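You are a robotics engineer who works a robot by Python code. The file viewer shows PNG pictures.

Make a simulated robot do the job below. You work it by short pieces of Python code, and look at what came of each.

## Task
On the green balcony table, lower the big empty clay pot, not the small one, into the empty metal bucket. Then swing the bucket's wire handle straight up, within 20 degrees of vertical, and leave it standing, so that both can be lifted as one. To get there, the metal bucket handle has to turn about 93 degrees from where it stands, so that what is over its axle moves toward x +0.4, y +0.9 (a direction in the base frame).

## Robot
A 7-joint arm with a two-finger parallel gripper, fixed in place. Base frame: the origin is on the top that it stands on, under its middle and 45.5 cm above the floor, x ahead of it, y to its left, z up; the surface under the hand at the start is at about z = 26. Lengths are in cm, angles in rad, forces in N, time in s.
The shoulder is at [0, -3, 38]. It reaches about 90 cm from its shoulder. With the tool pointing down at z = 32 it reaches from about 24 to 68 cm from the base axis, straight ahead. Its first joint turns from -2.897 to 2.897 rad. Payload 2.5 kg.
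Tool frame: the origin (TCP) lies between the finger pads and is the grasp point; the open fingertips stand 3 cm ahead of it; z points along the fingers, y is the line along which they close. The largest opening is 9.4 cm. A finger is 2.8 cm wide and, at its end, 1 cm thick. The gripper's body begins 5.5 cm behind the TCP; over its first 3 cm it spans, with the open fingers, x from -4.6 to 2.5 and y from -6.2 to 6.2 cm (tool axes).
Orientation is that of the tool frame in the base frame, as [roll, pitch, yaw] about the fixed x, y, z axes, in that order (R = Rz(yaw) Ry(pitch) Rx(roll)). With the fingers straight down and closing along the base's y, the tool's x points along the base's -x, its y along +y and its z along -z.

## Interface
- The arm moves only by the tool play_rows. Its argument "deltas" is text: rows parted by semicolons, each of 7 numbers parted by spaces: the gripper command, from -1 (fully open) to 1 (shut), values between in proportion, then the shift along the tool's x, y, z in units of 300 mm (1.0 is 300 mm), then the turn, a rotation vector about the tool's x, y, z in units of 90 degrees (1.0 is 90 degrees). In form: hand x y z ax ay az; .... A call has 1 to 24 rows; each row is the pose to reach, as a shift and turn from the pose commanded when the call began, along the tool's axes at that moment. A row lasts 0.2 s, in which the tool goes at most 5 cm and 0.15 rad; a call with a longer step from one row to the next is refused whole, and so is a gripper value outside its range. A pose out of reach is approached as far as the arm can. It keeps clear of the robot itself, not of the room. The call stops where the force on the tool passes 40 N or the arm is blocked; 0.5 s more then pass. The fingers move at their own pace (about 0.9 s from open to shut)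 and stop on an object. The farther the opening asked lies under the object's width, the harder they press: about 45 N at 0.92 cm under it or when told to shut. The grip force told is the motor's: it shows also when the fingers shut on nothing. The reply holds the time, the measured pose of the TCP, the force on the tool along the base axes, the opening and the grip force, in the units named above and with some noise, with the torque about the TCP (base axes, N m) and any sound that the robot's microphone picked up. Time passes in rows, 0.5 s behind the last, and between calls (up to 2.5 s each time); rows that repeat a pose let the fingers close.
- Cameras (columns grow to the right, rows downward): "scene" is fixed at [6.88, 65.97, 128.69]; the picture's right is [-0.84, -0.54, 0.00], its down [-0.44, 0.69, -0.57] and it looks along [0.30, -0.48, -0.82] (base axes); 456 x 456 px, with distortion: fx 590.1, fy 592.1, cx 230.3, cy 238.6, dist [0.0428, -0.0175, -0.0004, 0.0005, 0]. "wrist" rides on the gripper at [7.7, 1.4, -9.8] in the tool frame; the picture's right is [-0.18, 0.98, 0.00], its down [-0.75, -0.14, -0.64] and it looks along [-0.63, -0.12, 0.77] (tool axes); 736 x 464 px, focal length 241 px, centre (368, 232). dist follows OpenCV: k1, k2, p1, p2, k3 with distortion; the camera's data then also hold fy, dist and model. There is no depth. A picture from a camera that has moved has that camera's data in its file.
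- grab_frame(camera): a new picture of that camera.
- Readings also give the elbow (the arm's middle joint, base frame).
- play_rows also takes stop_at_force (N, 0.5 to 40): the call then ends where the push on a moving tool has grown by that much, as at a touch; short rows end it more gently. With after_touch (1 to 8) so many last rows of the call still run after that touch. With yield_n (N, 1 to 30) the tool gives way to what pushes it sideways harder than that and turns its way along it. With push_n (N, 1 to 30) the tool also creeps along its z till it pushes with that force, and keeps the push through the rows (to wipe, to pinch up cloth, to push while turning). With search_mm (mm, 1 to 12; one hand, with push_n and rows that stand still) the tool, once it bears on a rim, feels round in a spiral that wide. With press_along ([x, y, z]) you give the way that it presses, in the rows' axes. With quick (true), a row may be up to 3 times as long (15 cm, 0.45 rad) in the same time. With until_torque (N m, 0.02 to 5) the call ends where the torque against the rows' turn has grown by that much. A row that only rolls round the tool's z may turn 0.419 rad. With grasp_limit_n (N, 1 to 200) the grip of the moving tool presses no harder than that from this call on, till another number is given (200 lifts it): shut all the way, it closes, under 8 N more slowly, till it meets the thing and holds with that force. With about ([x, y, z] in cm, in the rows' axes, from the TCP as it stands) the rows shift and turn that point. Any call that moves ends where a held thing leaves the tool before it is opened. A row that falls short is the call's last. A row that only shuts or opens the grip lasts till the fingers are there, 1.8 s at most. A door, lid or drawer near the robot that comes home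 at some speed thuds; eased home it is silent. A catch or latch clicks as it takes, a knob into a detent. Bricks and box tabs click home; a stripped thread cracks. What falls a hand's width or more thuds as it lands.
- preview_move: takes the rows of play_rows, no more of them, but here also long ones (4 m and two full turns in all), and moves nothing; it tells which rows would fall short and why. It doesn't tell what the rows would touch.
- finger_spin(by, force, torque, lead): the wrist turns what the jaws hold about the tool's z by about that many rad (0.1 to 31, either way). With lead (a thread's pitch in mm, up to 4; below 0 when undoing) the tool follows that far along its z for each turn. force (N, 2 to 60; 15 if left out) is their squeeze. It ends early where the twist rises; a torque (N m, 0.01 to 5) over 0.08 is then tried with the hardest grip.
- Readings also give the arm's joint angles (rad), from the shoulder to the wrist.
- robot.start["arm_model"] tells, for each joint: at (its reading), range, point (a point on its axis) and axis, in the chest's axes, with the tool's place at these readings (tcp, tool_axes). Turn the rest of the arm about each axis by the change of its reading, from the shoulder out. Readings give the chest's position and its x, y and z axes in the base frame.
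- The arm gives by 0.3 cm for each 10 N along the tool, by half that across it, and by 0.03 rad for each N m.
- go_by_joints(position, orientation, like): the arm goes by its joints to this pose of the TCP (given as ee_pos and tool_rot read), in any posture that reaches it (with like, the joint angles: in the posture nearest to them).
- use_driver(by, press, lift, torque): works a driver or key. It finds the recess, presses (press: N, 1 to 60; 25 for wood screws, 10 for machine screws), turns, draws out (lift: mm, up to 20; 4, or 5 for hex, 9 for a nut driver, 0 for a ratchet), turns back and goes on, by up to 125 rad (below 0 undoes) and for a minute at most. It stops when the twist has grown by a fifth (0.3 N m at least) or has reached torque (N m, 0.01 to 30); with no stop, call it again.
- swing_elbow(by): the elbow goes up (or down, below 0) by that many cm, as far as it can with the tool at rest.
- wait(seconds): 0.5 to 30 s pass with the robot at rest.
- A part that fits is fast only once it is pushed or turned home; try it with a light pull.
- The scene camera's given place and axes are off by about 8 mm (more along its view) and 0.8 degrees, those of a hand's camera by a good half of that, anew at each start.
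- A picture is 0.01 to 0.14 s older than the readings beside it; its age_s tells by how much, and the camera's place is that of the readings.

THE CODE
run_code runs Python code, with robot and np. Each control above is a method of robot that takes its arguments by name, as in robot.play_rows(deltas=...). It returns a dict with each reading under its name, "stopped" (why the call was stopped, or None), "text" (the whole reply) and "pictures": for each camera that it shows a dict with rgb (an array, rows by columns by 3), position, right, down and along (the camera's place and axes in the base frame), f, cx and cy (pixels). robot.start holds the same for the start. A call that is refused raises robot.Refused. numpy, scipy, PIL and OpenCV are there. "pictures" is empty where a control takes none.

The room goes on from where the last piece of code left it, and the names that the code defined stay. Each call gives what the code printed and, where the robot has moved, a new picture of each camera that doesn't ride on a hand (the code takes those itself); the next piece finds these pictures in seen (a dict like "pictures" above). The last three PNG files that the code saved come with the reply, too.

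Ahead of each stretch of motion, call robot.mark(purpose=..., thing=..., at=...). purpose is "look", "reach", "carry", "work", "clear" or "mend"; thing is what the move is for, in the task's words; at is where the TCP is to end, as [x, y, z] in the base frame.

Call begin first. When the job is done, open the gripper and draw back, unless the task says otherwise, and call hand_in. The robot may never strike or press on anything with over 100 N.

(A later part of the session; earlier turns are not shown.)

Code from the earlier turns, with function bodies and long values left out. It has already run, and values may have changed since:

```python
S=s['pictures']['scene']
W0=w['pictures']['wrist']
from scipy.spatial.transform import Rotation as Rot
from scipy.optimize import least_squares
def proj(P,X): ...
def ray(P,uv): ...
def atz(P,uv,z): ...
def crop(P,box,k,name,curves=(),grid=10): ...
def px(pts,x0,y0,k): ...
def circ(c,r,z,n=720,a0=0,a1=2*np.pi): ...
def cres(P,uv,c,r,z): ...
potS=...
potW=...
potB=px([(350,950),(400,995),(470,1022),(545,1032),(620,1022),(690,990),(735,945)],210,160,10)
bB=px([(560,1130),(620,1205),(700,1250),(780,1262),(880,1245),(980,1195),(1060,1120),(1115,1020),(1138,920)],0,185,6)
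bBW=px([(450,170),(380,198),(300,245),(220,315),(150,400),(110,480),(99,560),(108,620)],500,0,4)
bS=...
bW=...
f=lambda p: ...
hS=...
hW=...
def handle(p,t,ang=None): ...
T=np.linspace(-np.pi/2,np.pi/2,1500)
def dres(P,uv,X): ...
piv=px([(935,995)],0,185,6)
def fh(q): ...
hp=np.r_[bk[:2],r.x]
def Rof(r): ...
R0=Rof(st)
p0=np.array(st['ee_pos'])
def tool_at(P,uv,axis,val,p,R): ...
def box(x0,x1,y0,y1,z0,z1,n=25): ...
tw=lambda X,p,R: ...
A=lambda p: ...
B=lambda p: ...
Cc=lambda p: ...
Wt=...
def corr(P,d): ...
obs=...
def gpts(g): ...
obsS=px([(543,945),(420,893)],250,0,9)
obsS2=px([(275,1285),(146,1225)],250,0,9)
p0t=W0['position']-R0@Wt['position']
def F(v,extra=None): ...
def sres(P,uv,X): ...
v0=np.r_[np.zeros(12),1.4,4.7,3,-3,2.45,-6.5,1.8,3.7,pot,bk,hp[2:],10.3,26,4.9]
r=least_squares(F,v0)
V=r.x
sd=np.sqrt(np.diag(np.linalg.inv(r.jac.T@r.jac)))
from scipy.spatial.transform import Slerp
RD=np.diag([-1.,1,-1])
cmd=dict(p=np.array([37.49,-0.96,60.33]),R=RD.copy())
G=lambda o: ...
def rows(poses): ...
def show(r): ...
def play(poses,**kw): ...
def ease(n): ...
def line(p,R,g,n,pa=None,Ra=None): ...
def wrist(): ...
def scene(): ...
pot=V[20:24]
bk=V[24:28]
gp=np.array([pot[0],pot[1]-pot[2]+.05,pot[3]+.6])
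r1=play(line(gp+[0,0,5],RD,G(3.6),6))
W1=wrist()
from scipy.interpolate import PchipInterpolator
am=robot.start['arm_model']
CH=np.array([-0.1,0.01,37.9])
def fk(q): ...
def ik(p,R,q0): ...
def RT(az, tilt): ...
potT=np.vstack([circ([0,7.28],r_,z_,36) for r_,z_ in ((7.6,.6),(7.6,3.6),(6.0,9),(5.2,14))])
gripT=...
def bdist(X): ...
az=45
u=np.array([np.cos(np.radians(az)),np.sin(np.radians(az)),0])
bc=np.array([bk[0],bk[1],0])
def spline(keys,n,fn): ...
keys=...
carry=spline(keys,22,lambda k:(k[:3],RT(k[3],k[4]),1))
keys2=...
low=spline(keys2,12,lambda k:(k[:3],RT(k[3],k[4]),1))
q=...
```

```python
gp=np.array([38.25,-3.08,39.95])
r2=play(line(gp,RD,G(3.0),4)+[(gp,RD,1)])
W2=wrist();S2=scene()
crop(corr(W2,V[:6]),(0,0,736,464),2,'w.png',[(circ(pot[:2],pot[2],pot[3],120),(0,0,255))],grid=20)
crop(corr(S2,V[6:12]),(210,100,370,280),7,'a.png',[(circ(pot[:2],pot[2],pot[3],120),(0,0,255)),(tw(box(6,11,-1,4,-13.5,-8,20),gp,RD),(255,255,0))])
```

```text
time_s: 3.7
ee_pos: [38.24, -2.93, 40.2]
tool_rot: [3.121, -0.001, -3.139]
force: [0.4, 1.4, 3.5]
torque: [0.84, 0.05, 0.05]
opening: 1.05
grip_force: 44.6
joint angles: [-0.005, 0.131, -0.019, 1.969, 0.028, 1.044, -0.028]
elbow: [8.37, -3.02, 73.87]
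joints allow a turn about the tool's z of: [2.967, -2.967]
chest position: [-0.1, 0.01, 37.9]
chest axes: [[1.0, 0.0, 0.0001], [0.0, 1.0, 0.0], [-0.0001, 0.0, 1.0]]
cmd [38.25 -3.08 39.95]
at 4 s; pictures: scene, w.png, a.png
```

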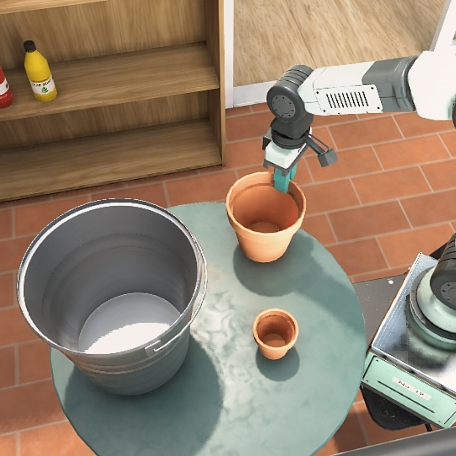

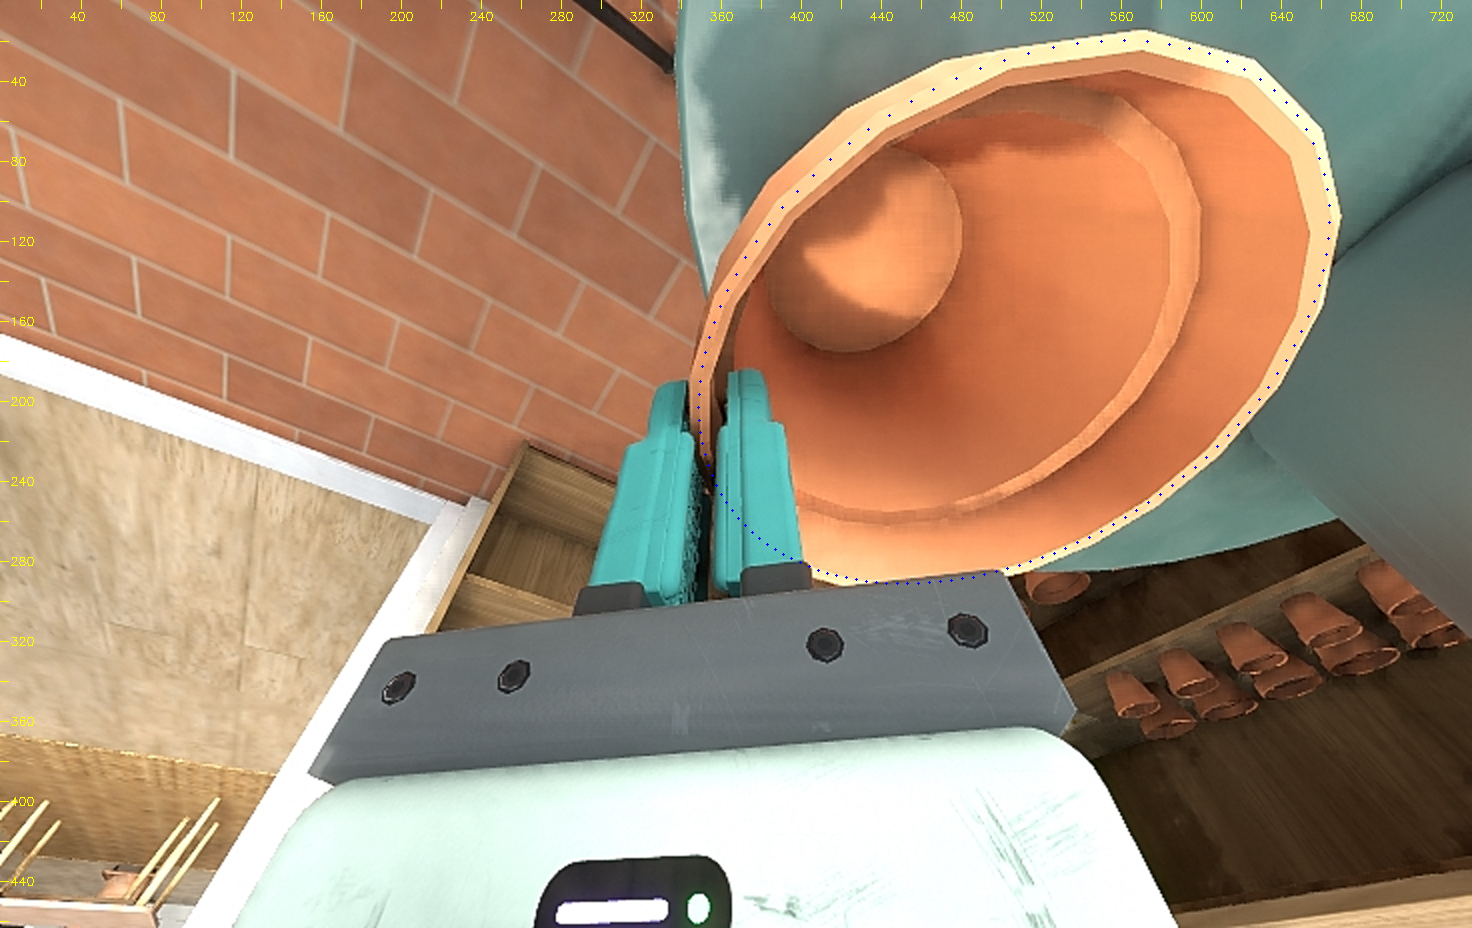

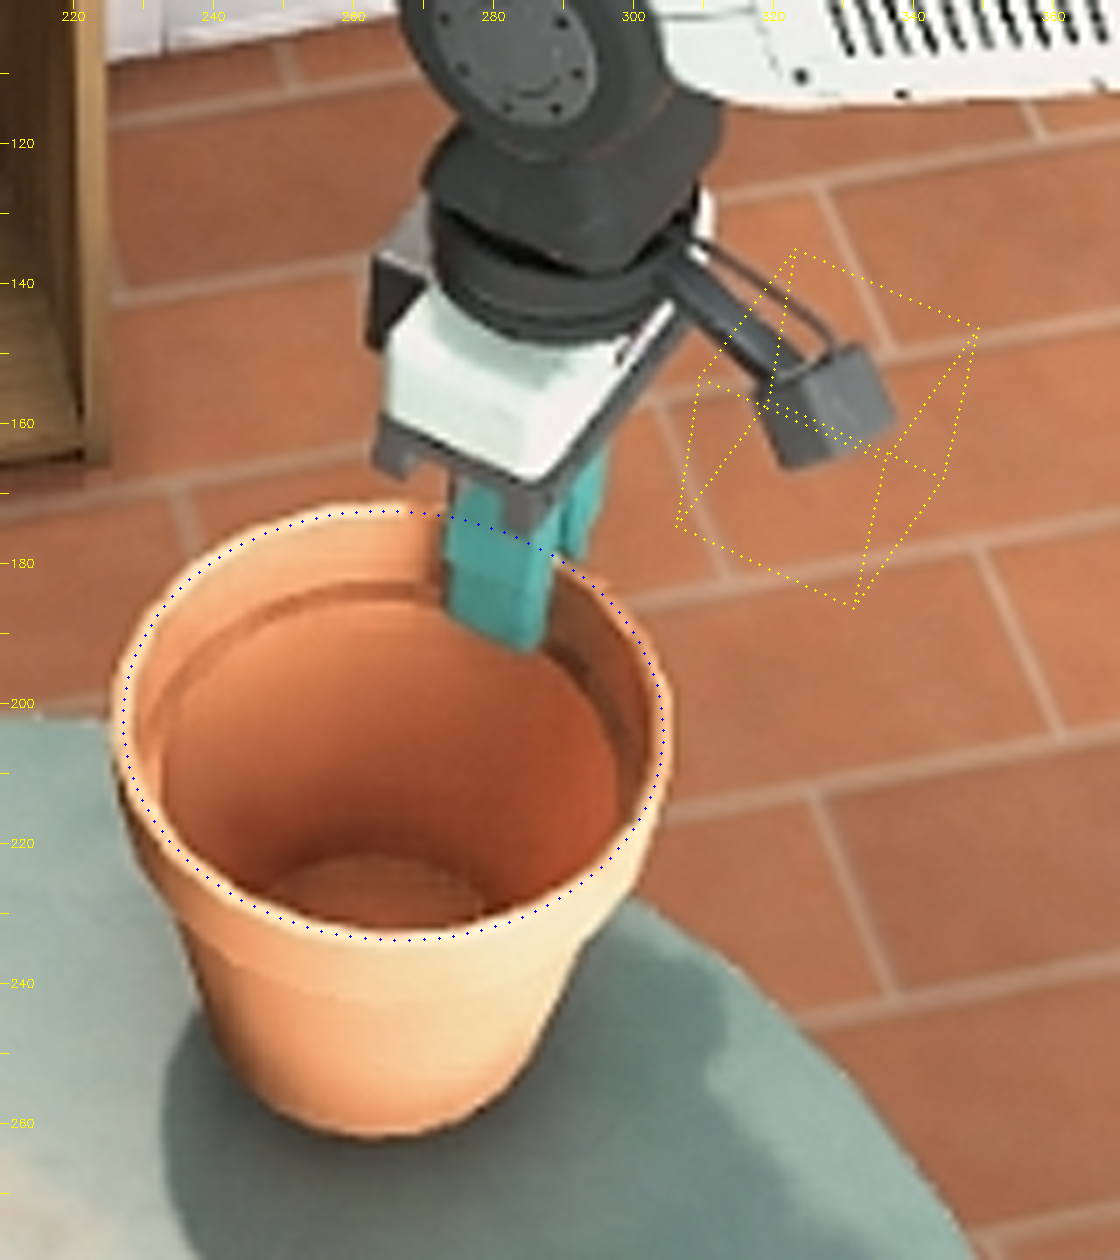

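```python
xt=RT(az,0)[:,0]
place=bc-5.5*u-1.2*xt+[0,0,40.2]; print(place)
robot.mark(purpose='carry',thing='big clay pot',at=place.tolist())
r3=play(line(gp+[0,0.2,7],RT(88,9),1,6))
W3=wrist();S3=scene()
crop(corr(W3,V[:6]),(0,0,736,464),2,'w.png',grid=20)
crop(corr(S3,V[6:12]),(210,100,370,280),7,'a.png')
```

```text
[44.323 31.578 40.2  ]
time_s: 5.6
ee_pos: [38.27, -2.95, 47.07]
tool_rot: [2.984, 0.0, 3.109]
force: [0.1, -0.2, -3.2]
torque: [-0.2, -0.01, 0.03]
opening: 1.01
grip_force: 45.1
joint angles: [0.044, 0.075, -0.038, 1.822, 0.168, 1.257, -0.101]
elbow: [6.31, -3.46, 74.07]
joints allow a turn about the tool's z of: [3.142, -2.793]
chest position: [-0.1, 0.01, 37.9]
chest axes: [[1.0, 0.0, -0.0001], [0.0, 1.0, 0.0], [0.0001, 0.0, 1.0]]
cmd [38.25 -2.88 46.95]
at 6 s; pictures: scene, w.png, a.png
```

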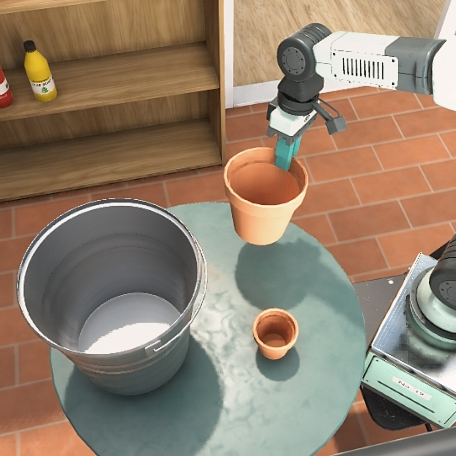

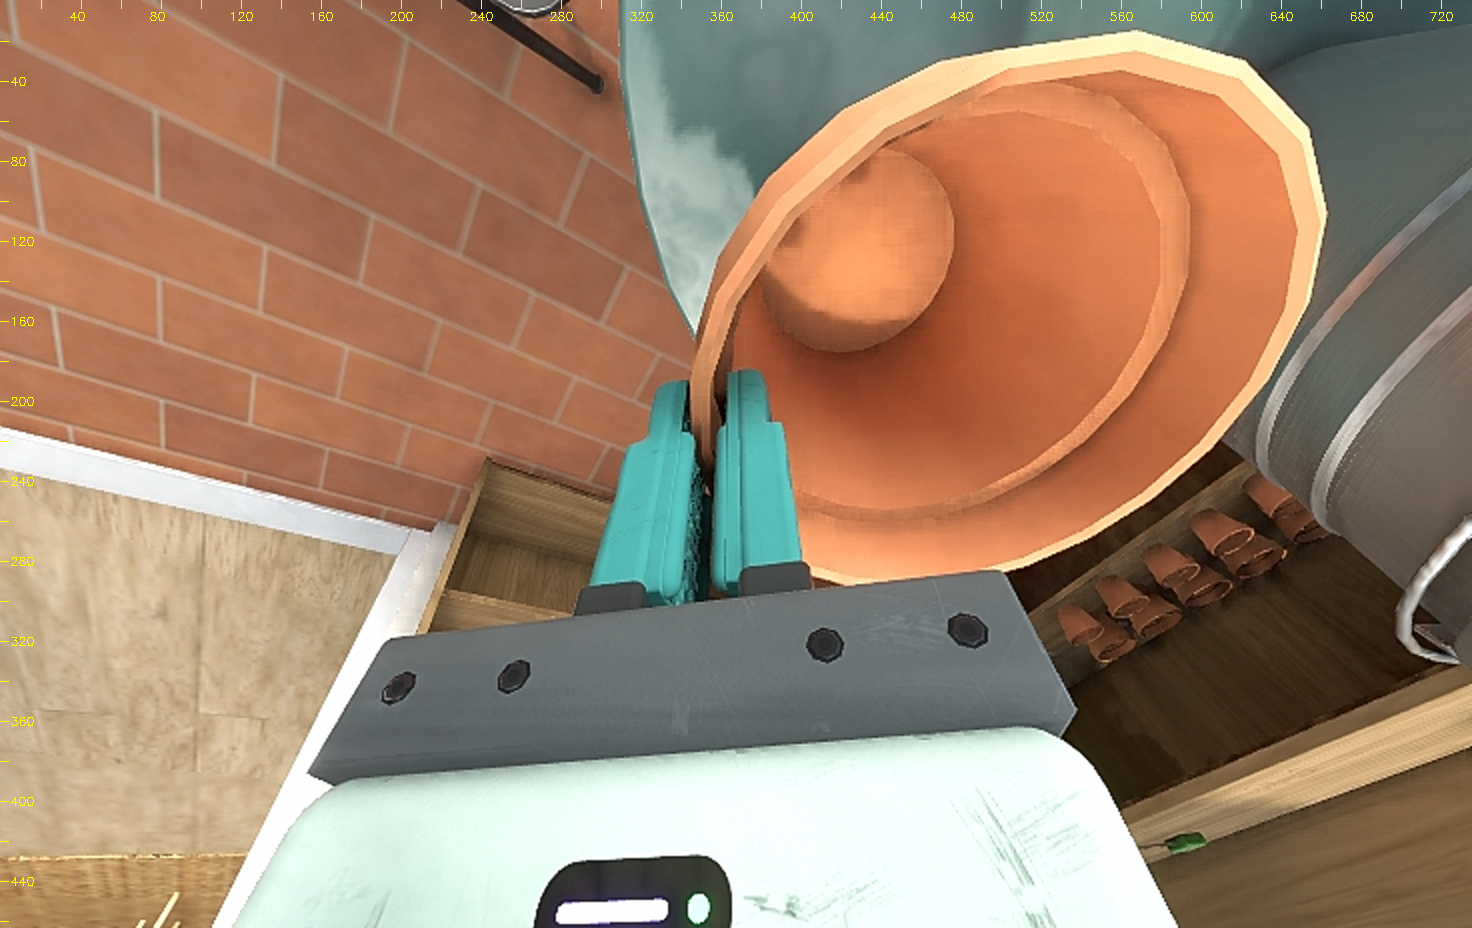

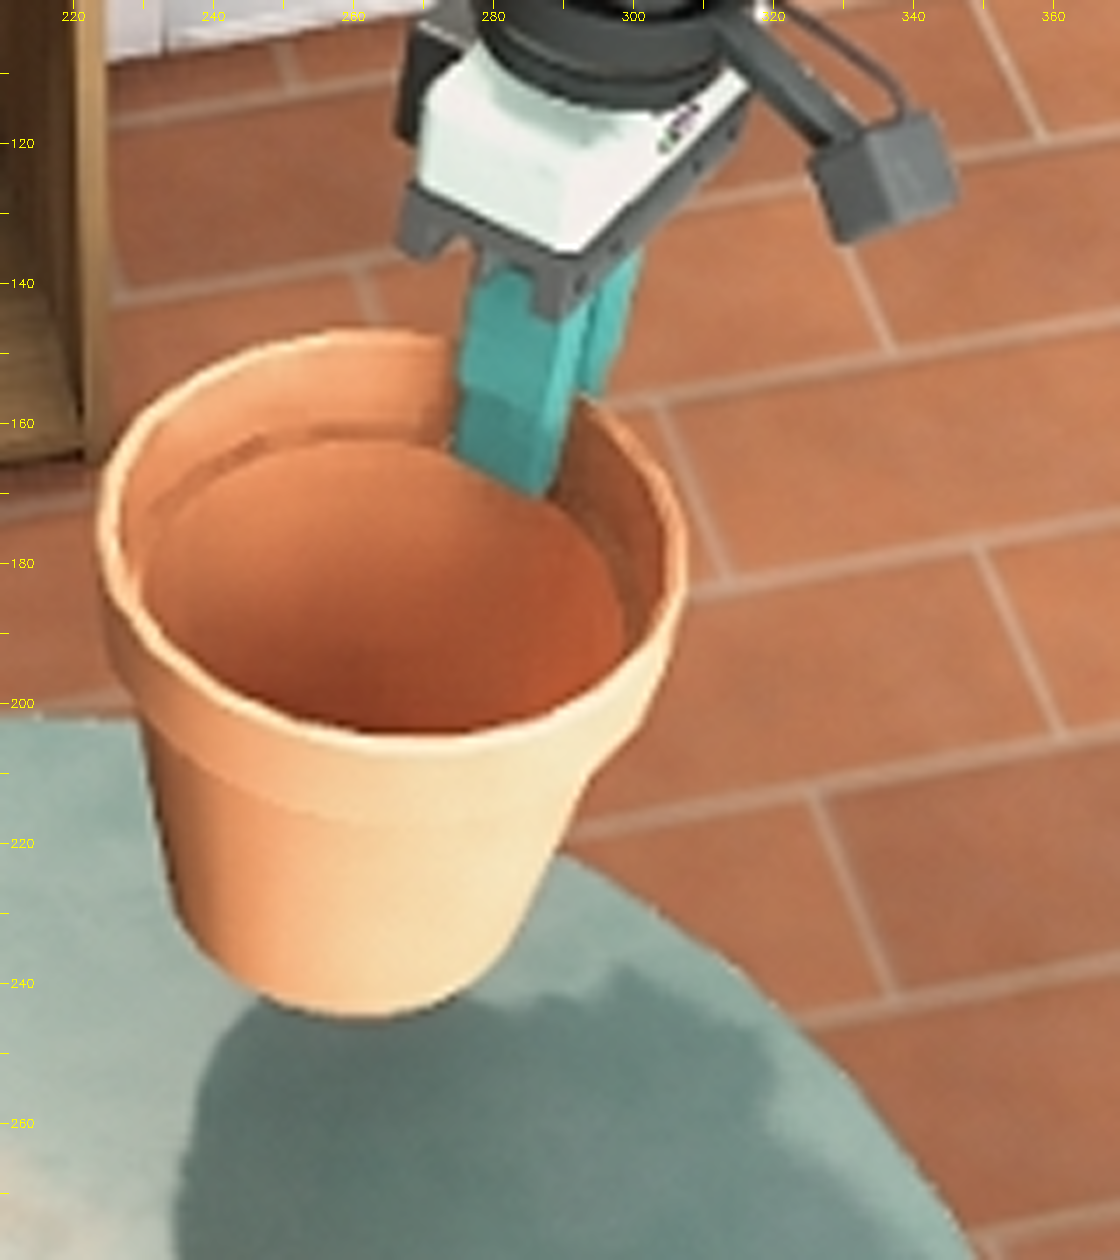

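```python
potWd=np.vstack([circ(pot[:2],r_,z_,36) for r_,z_ in ((7.6,39.4),(7.6,36.4),(6.1,31),(5.2,25.9))])
potT=(potWd-np.array(r2['ee_pos']))@RT(90,2.4)
keys=[[*cmd['p'],88,9],[37.6,0.8,57,74,13],[36.5,10,65.8,57,20],[38,20.5,67.5,47,24],[*(bc-11.0*u-1*xt+[0,0,66]),az,21],[*(bc-8.8*u-1.2*xt+[0,0,60]),az,13],[*(bc-6.8*u-1.2*xt+[0,0,53]),az,5]]
carry=spline(keys,24,lambda k:(k[:3],RT(k[3],k[4]),1))
q=np.array(r3['joint angles']);ok=True
for p,R,g in carry+line(place,RT(az,2.4),1,6,carry[-1][0],carry[-1][1]):
    q,e=ik(p,R,q); a,b=bdist(tw(potT,p,R)),bdist(tw(gripT,p,R)); print(p,q,round(e,2),'pot',round(a,1),'grip',round(b,1))
ok=min(min(bdist(tw(potT,p,R)),bdist(tw(gripT,p,R))) for p,R,g in carry)>2.2
pv=robot.preview_move(deltas=rows(carry))['text'];print(pv,ok)
if ok and 'every row' in pv:
    r4=play(carry)
    W4=wrist();S4=scene()
    ov=[(circ(bk[:2],bk[2],bk[3],120),(255,0,0)),(circ(bk[:2],10.1,26.3,120),(255,0,0))]
    crop(corr(W4,V[:6]),(0,0,736,464),2,'w.png',ov,grid=20)
    crop(corr(S4,V[6:12]),(0,100,300,410),4,'a.png',ov)
```

```text
[38.184 -2.622 48.304] [ 0.042  0.063 -0.038  1.796  0.173  1.289 -0.064] 0.0 pot 10.7 grip 21.7
[38.1   -2.225 49.894] [ 0.038  0.05  -0.036  1.762  0.18   1.328 -0.017] 0.0 pot 10.0 grip 21.1
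[37.995 -1.663 51.667] [ 0.032  0.037 -0.032  1.724  0.189  1.369  0.04 ] 0.0 pot 9.3 grip 20.5
[37.87  -0.922 53.565] [ 0.025  0.025 -0.026  1.682  0.199  1.411  0.107] 0.0 pot 9.0 grip 19.9
[37.724 -0.003 55.523] [ 0.016  0.013 -0.018  1.638  0.211  1.45   0.183] 0.0 pot 8.3 grip 19.4
[37.554  1.087 57.485] [ 0.005  0.001 -0.007  1.593  0.223  1.484  0.269] 0.0 pot 7.3 grip 18.9
[37.307  2.529 59.608] [-0.01  -0.01   0.009  1.544  0.237  1.515  0.371] 0.0 pot 5.6 grip 18.4
[37.004  4.359 61.804] [-0.03  -0.021  0.031  1.492  0.25   1.539  0.489] 0.0 pot 3.8 grip 17.7
[36.716  6.497 63.814] [-0.054 -0.029  0.06   1.442  0.257  1.55   0.617] 0.0 pot 2.9 grip 17.1
[36.527  8.828 65.333] [-0.082 -0.031  0.094  1.402  0.253  1.544  0.747] 0.0 pot 3.0 grip 16.5
[36.543 11.283 66.164] [-0.114 -0.027  0.132  1.375  0.239  1.518  0.871] 0.0 pot 3.3 grip 15.6
[36.84  14.073 66.804] [-0.153 -0.01   0.173  1.342  0.211  1.484  1.004] 0.0 pot 3.2 grip 14.8
[37.325 17.031 67.274] [-0.2    0.022  0.214  1.297  0.168  1.454  1.136] 0.0 pot 2.8 grip 14.2
[37.884 19.923 67.493] [-0.253  0.067  0.248  1.241  0.115  1.438  1.251] 0.0 pot 3.1 grip 13.2
[38.545 22.876 67.352] [-0.316  0.13   0.274  1.169  0.055  1.444  1.35 ] 0.0 pot 4.7 grip 12.0
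[39.411 25.856 66.825] [-0.388  0.213  0.288  1.075 -0.009  1.471  1.437] 0.0 pot 6.8 grip 10.9
[40.24  27.761 66.06 ] [-0.436  0.283  0.291  0.998 -0.05   1.505  1.481] 0.0 pot 7.8 grip 10.1
[40.95  28.48  64.376] [-0.454  0.328  0.289  0.978 -0.069  1.523  1.491] 0.0 pot 7.1 grip 8.6
[41.592 28.933 61.754] [-0.466  0.368  0.285  0.992 -0.084  1.53   1.497] 0.0 pot 6.4 grip 6.3
[42.117 29.362 59.458] [-0.477  0.405  0.281  1.001 -0.097  1.534  1.503] 0.0 pot 5.8 grip 4.4
[42.55  29.772 57.522] [-0.486  0.439  0.278  1.004 -0.107  1.538  1.508] 0.0 pot 5.1 grip 3.3
[42.907 30.125 55.782] [-0.495  0.469  0.274  1.007 -0.116  1.54   1.513] 0.0 pot 4.7 grip 3.0
[43.19  30.421 54.265] [-0.502  0.495  0.271  1.01  -0.123  1.54   1.517] 0.0 pot 4.3 grip 2.8
[43.403 30.659 53.   ] [-0.507  0.517  0.269  1.013 -0.128  1.54   1.521] 0.0 pot 4.1 grip 2.9
[43.514 30.77  51.459] [-0.505  0.519  0.268  1.057 -0.128  1.499  1.523] 0.0 pot 3.8 grip 2.9
[43.676 30.931 49.207] [-0.502  0.526  0.267  1.115 -0.13   1.443  1.527] 0.0 pot 3.4 grip 2.8
[43.863 31.118 46.6  ] [-0.502  0.54   0.264  1.172 -0.133  1.382  1.531] 0.0 pot 3.0 grip 1.8
[44.05  31.306 43.993] [-0.502  0.559  0.261  1.22  -0.138  1.325  1.537] 0.0 pot 2.5 grip 1.4
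[44.212 31.467 41.741] [-0.504  0.579  0.258  1.255 -0.143  1.278  1.541] 0.0 pot 2.1 grip 0.9
[44.323 31.578 40.2  ] [-0.505  0.595  0.256  1.275 -0.147  1.247  1.545] 0.0 pot 1.8 grip 0.9
every row is in reach True
time_s: 10.9
ee_pos: [43.47, 30.76, 53.02]
tool_rot: [3.054, -0.002, 2.357]
force: [-0.2, 0.1, -3.1]
torque: [-0.21, 0.25, -0.02]
opening: 1.01
grip_force: 45.1
joint angles: [-0.501, 0.518, 0.283, 1.018, -0.134, 1.538, 1.525]
elbow: [18.35, 8.36, 67.89]
joints allow a turn about the tool's z of: [1.571, -4.887]
chest position: [-0.1, 0.01, 37.9]
chest axes: [[1.0, 0.0, -0.0001], [0.0, 1.0, -0.0001], [0.0001, 0.0001, 1.0]]
cmd [43.403 30.659 53.   ]
at 11 s; pictures: scene, w.png, a.png
```

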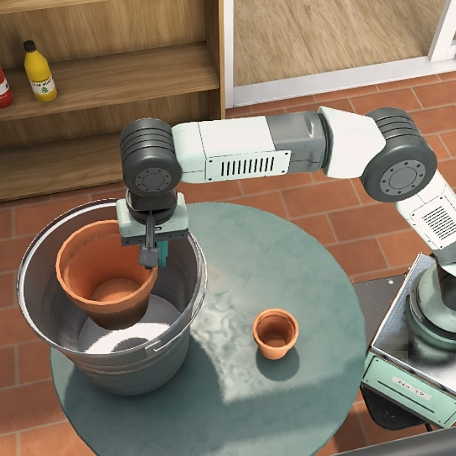

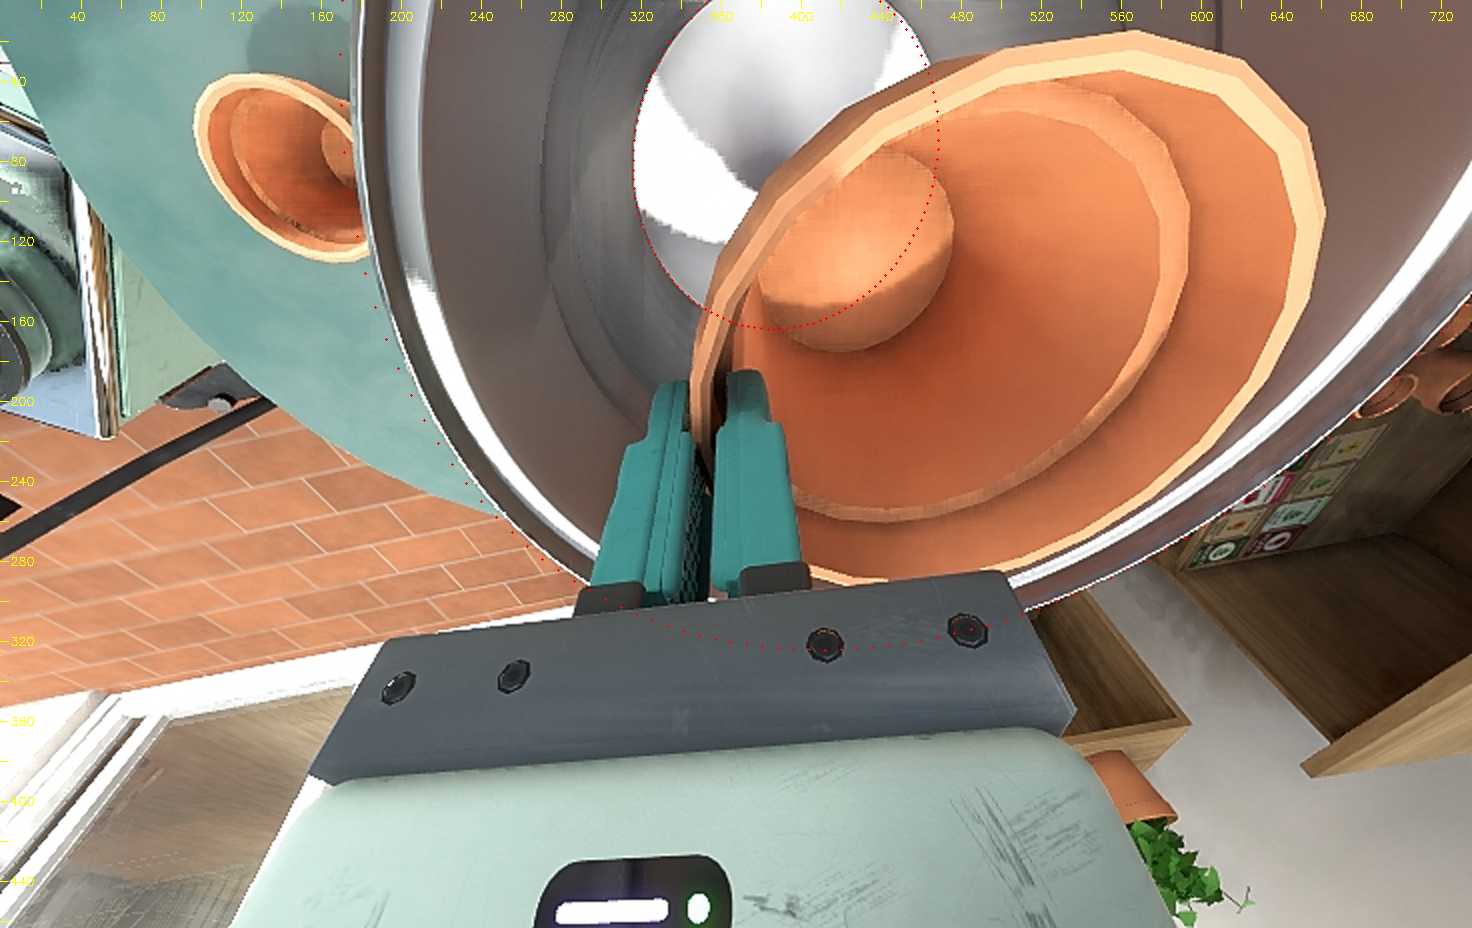

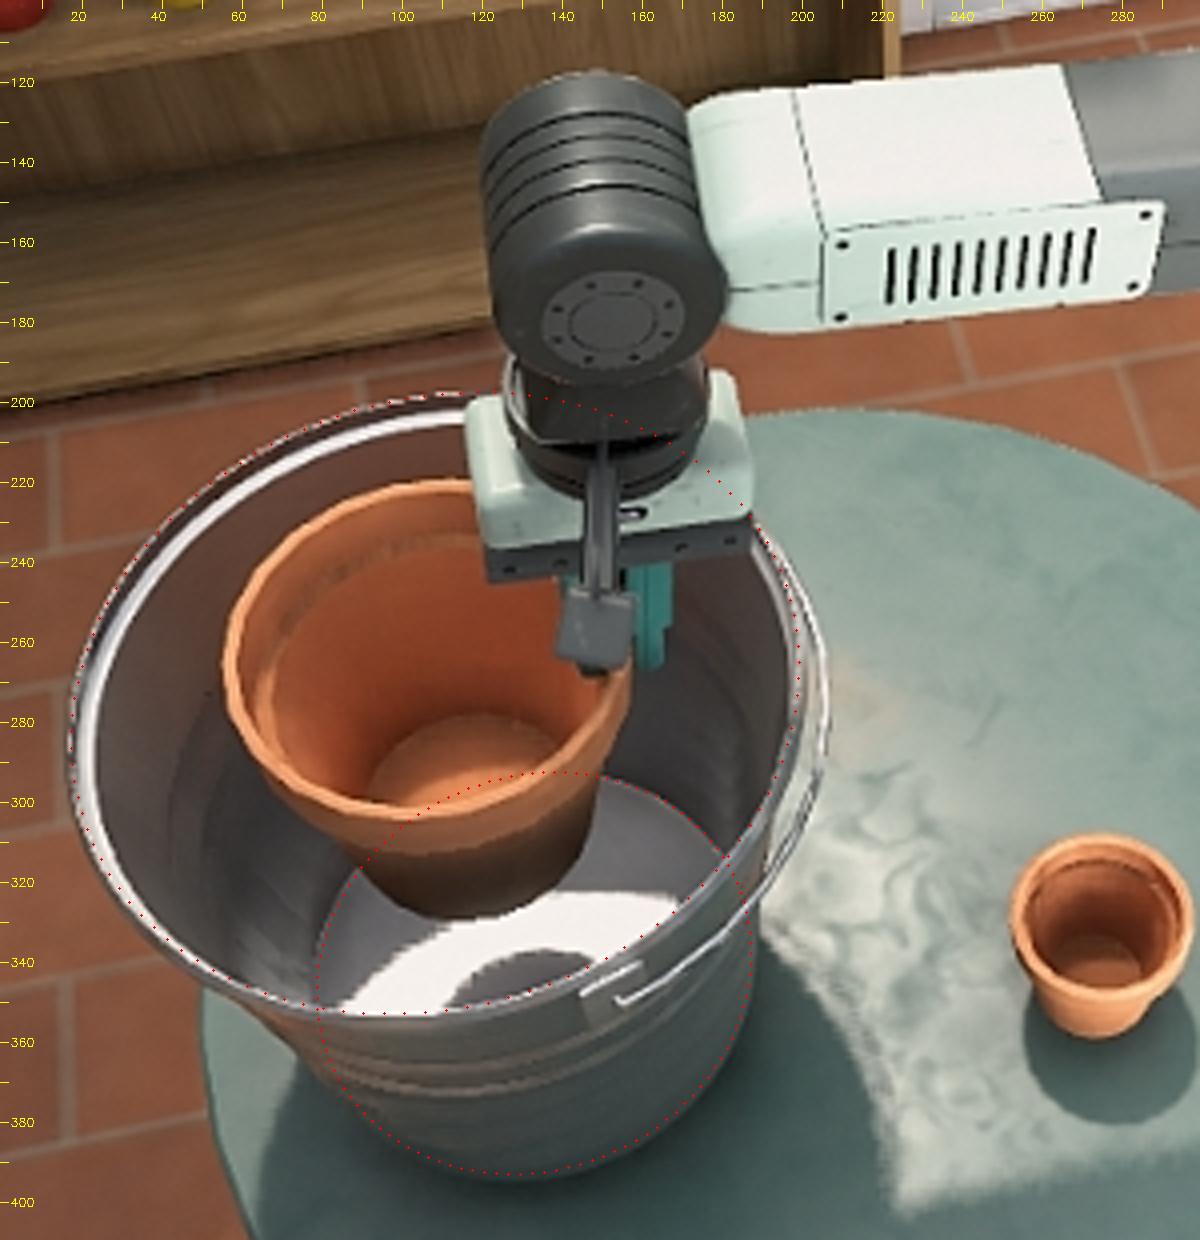

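```python
crop(W4,(160,0,320,310),4,'a.png')
crop(W4,(490,60,736,320),4,'b.png')
```

```text
at 11 s; pictures: a.png, b.png
```

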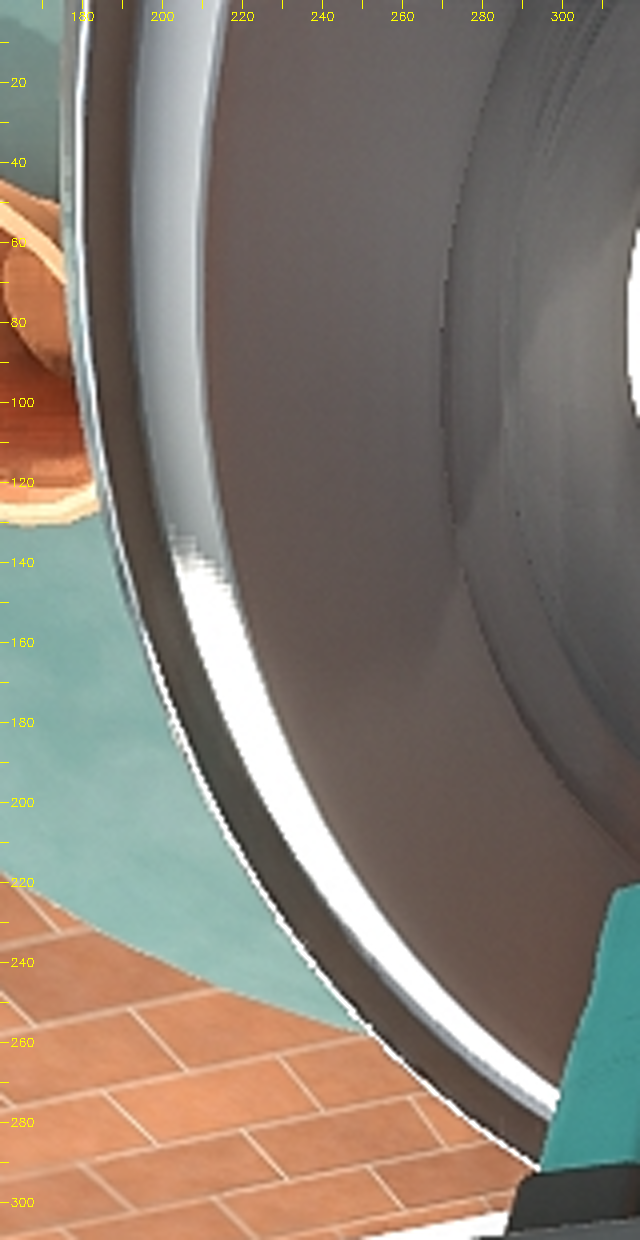

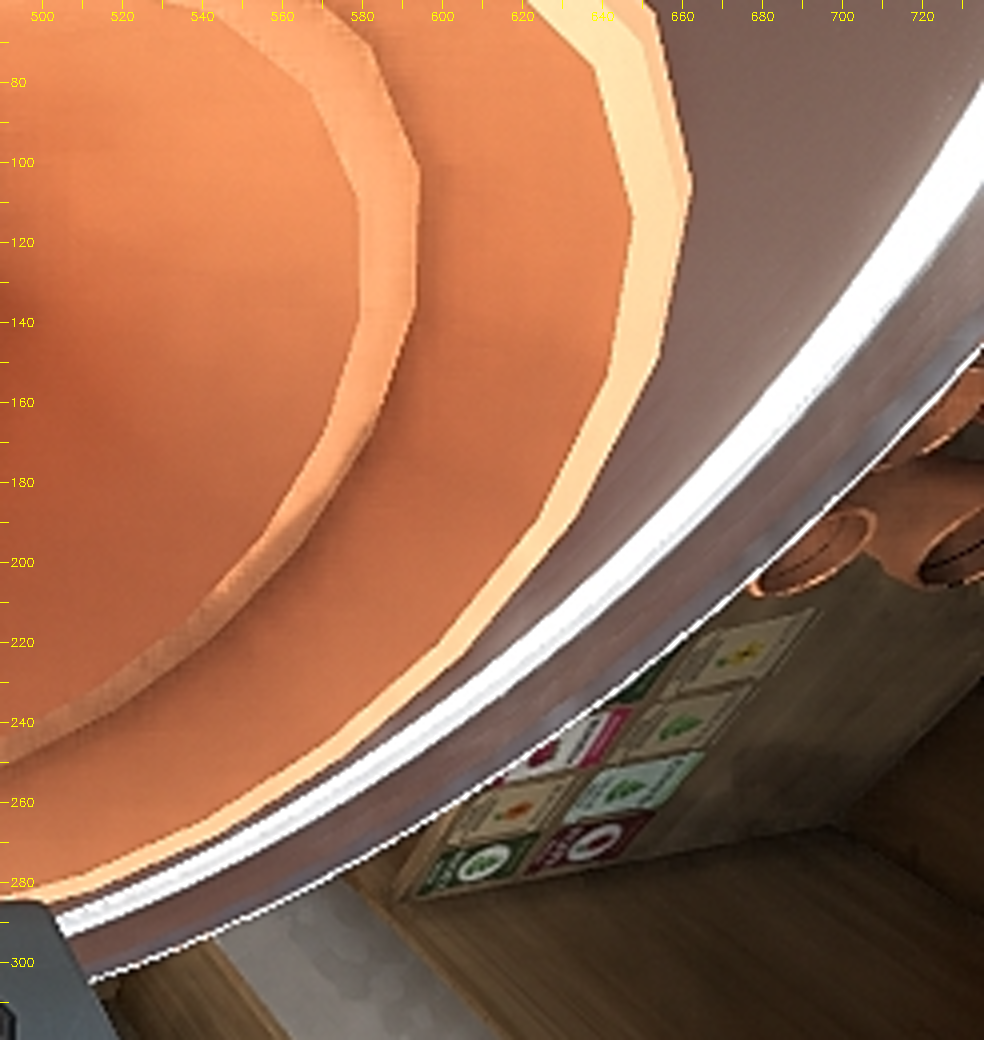

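```python
bW4=np.vstack([px([(87,10),(79,150),(81,300),(97,450),(133,600),(175,730),(240,865),(315,970),(380,1040),(460,1110),(535,1165)],160,0,4),px([(95,980),(215,937),(340,875),(500,775),(640,668),(755,575),(875,463),(980,350)],490,60,4)])
def ex1(v):
    b=v[24:28]; return [cres(corr(W4,v[:6]),bW4,b[:2],b[2],b[3])/.08]
r=least_squares(F,V,args=(ex1,)); V=r.x
def rep(r):
    sd=np.sqrt(np.diag(np.linalg.inv(r.jac.T@r.jac)))
    for n,a,b in (('dw',0,6),('ds',6,12),('g',12,20),('pot',20,24),('bk',24,28),('h',28,33),('base',33,36)): print(n,r.x[a:b],sd[a:b])
    print(r.cost,r.fun[-30:])
rep(r); bk=V[24:28]
stepin=px([(220,10),(205,200),(208,400),(235,600),(290,770),(370,900),(460,1010),(550,1090)],160,0,4)
for z in (50,50.5,51): print(z,cres(corr(W4,V[:6]),stepin,bk[:2],0,z))
```

```text
dw [ 0.527 -0.633 -0.409 -0.003  0.005  0.003] [0.033 0.067 0.143 0.002 0.002 0.001]
ds [-0.028 -0.033  0.077 -0.006  0.001  0.005] [0.275 0.298 0.279 0.003 0.003 0.002]
g [ 1.351  4.773  2.966 -4.486  2.41  -6.44   2.168  3.951] [0.023 0.049 0.09  0.101 0.058 0.112 0.033 0.057]
pot [38.197  4.141  7.35  39.378] [0.073 0.058 0.025 0.133]
bk [47.442 36.407 13.582 51.901] [0.046 0.089 0.038 0.128]
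h [50.129 -2.028 14.647 14.564 -0.057] [0.161 0.008 0.06  0.058 0.008]
base [10.283 25.992  5.198] [0.117 0.256 0.15 ]
30.92311650327756 [-0.123  0.031  0.117 -0.103  0.227  0.971  0.738 -1.489  0.004  0.17  -0.312 -0.516 -0.446 -0.232  0.001 -0.205  0.275  0.7    0.287 -0.261 -0.677 -0.211
 -0.604  1.478  0.977 -0.461 -1.878 -0.591  0.177  0.34 ]
50 [13.338 13.287 13.293 13.396 13.513 13.482 13.57  13.705]
50.5 [13.166 13.108 13.096 13.165 13.237 13.159 13.184 13.253]
51 [12.995 12.93  12.901 12.937 12.966 12.844 12.808 12.811]
at 11 s; pictures: none, as the robot has not moved
```

```python
bc=np.array([bk[0],bk[1],0])
place=bc-5.3*u-0.9*xt+[0,0,40.2]
r5=play(line(place+[0,0,1.9],RT(az,2.4),1,6))
print(r5['force'])
if not r5['stopped'] and r5['force'][2]<-1.5:
    r6=play([(place+[0,0,z],RT(az,2.4),1) for z in (1.5,1.1,.8,.5,.25,0,-.25,-.5)],stop_at_force=2.5)
W5=wrist();S5=scene()
crop(corr(W5,V[:6]),(0,0,736,464),2,'w.png',grid=20)
crop(corr(S5,V[6:12]),(0,100,300,410),4,'a.png',[(circ(bk[:2],bk[2],bk[3],120),(255,0,0))])
```

```text
time_s: 12.6
ee_pos: [44.27, 32.06, 42.23]
tool_rot: [3.099, -0.006, 2.356]
force: [-0.2, 1.4, -3.7]
torque: [-0.21, 0.14, -0.02]
opening: 1.01
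grip_force: 45.2
joint angles: [-0.511, 0.592, 0.26, 1.223, -0.143, 1.3, 1.548]
elbow: [19.83, 9.27, 66.25]
joints allow a turn about the tool's z of: [1.571, -5.061]
chest position: [-0.1, 0.01, 37.9]
chest axes: [[1.0, 0.0, -0.0001], [0.0, 1.0, 0.0], [0.0001, 0.0, 1.0]]
cmd [44.33  32.023 42.1  ]
[-0.2, 1.4, -3.7]
time_s: 14.6
ee_pos: [44.49, 31.84, 40.55]
tool_rot: [3.094, -0.002, 2.354]
force: [-1.4, -0.7, -2.4]
torque: [-0.1, 0.1, 0.02]
opening: 1.01
grip_force: 45.2
joint angles: [-0.51, 0.597, 0.257, 1.264, -0.143, 1.25, 1.55]
elbow: [20.1, 9.38, 66.16]
joints allow a turn about the tool's z of: [1.745, -5.061]
chest position: [-0.1, 0.01, 37.9]
chest axes: [[1.0, 0.0, 0.0], [0.0, 1.0, 0.0], [0.0, 0.0, 1.0]]
stopped in row 7: the force on the tool changed by as much as was asked; the commanded pose now lies on the row's line, as far along as the tool got
cmd [44.49 31.84 40.55]
at 15 s; pictures: scene, w.png, a.png
```

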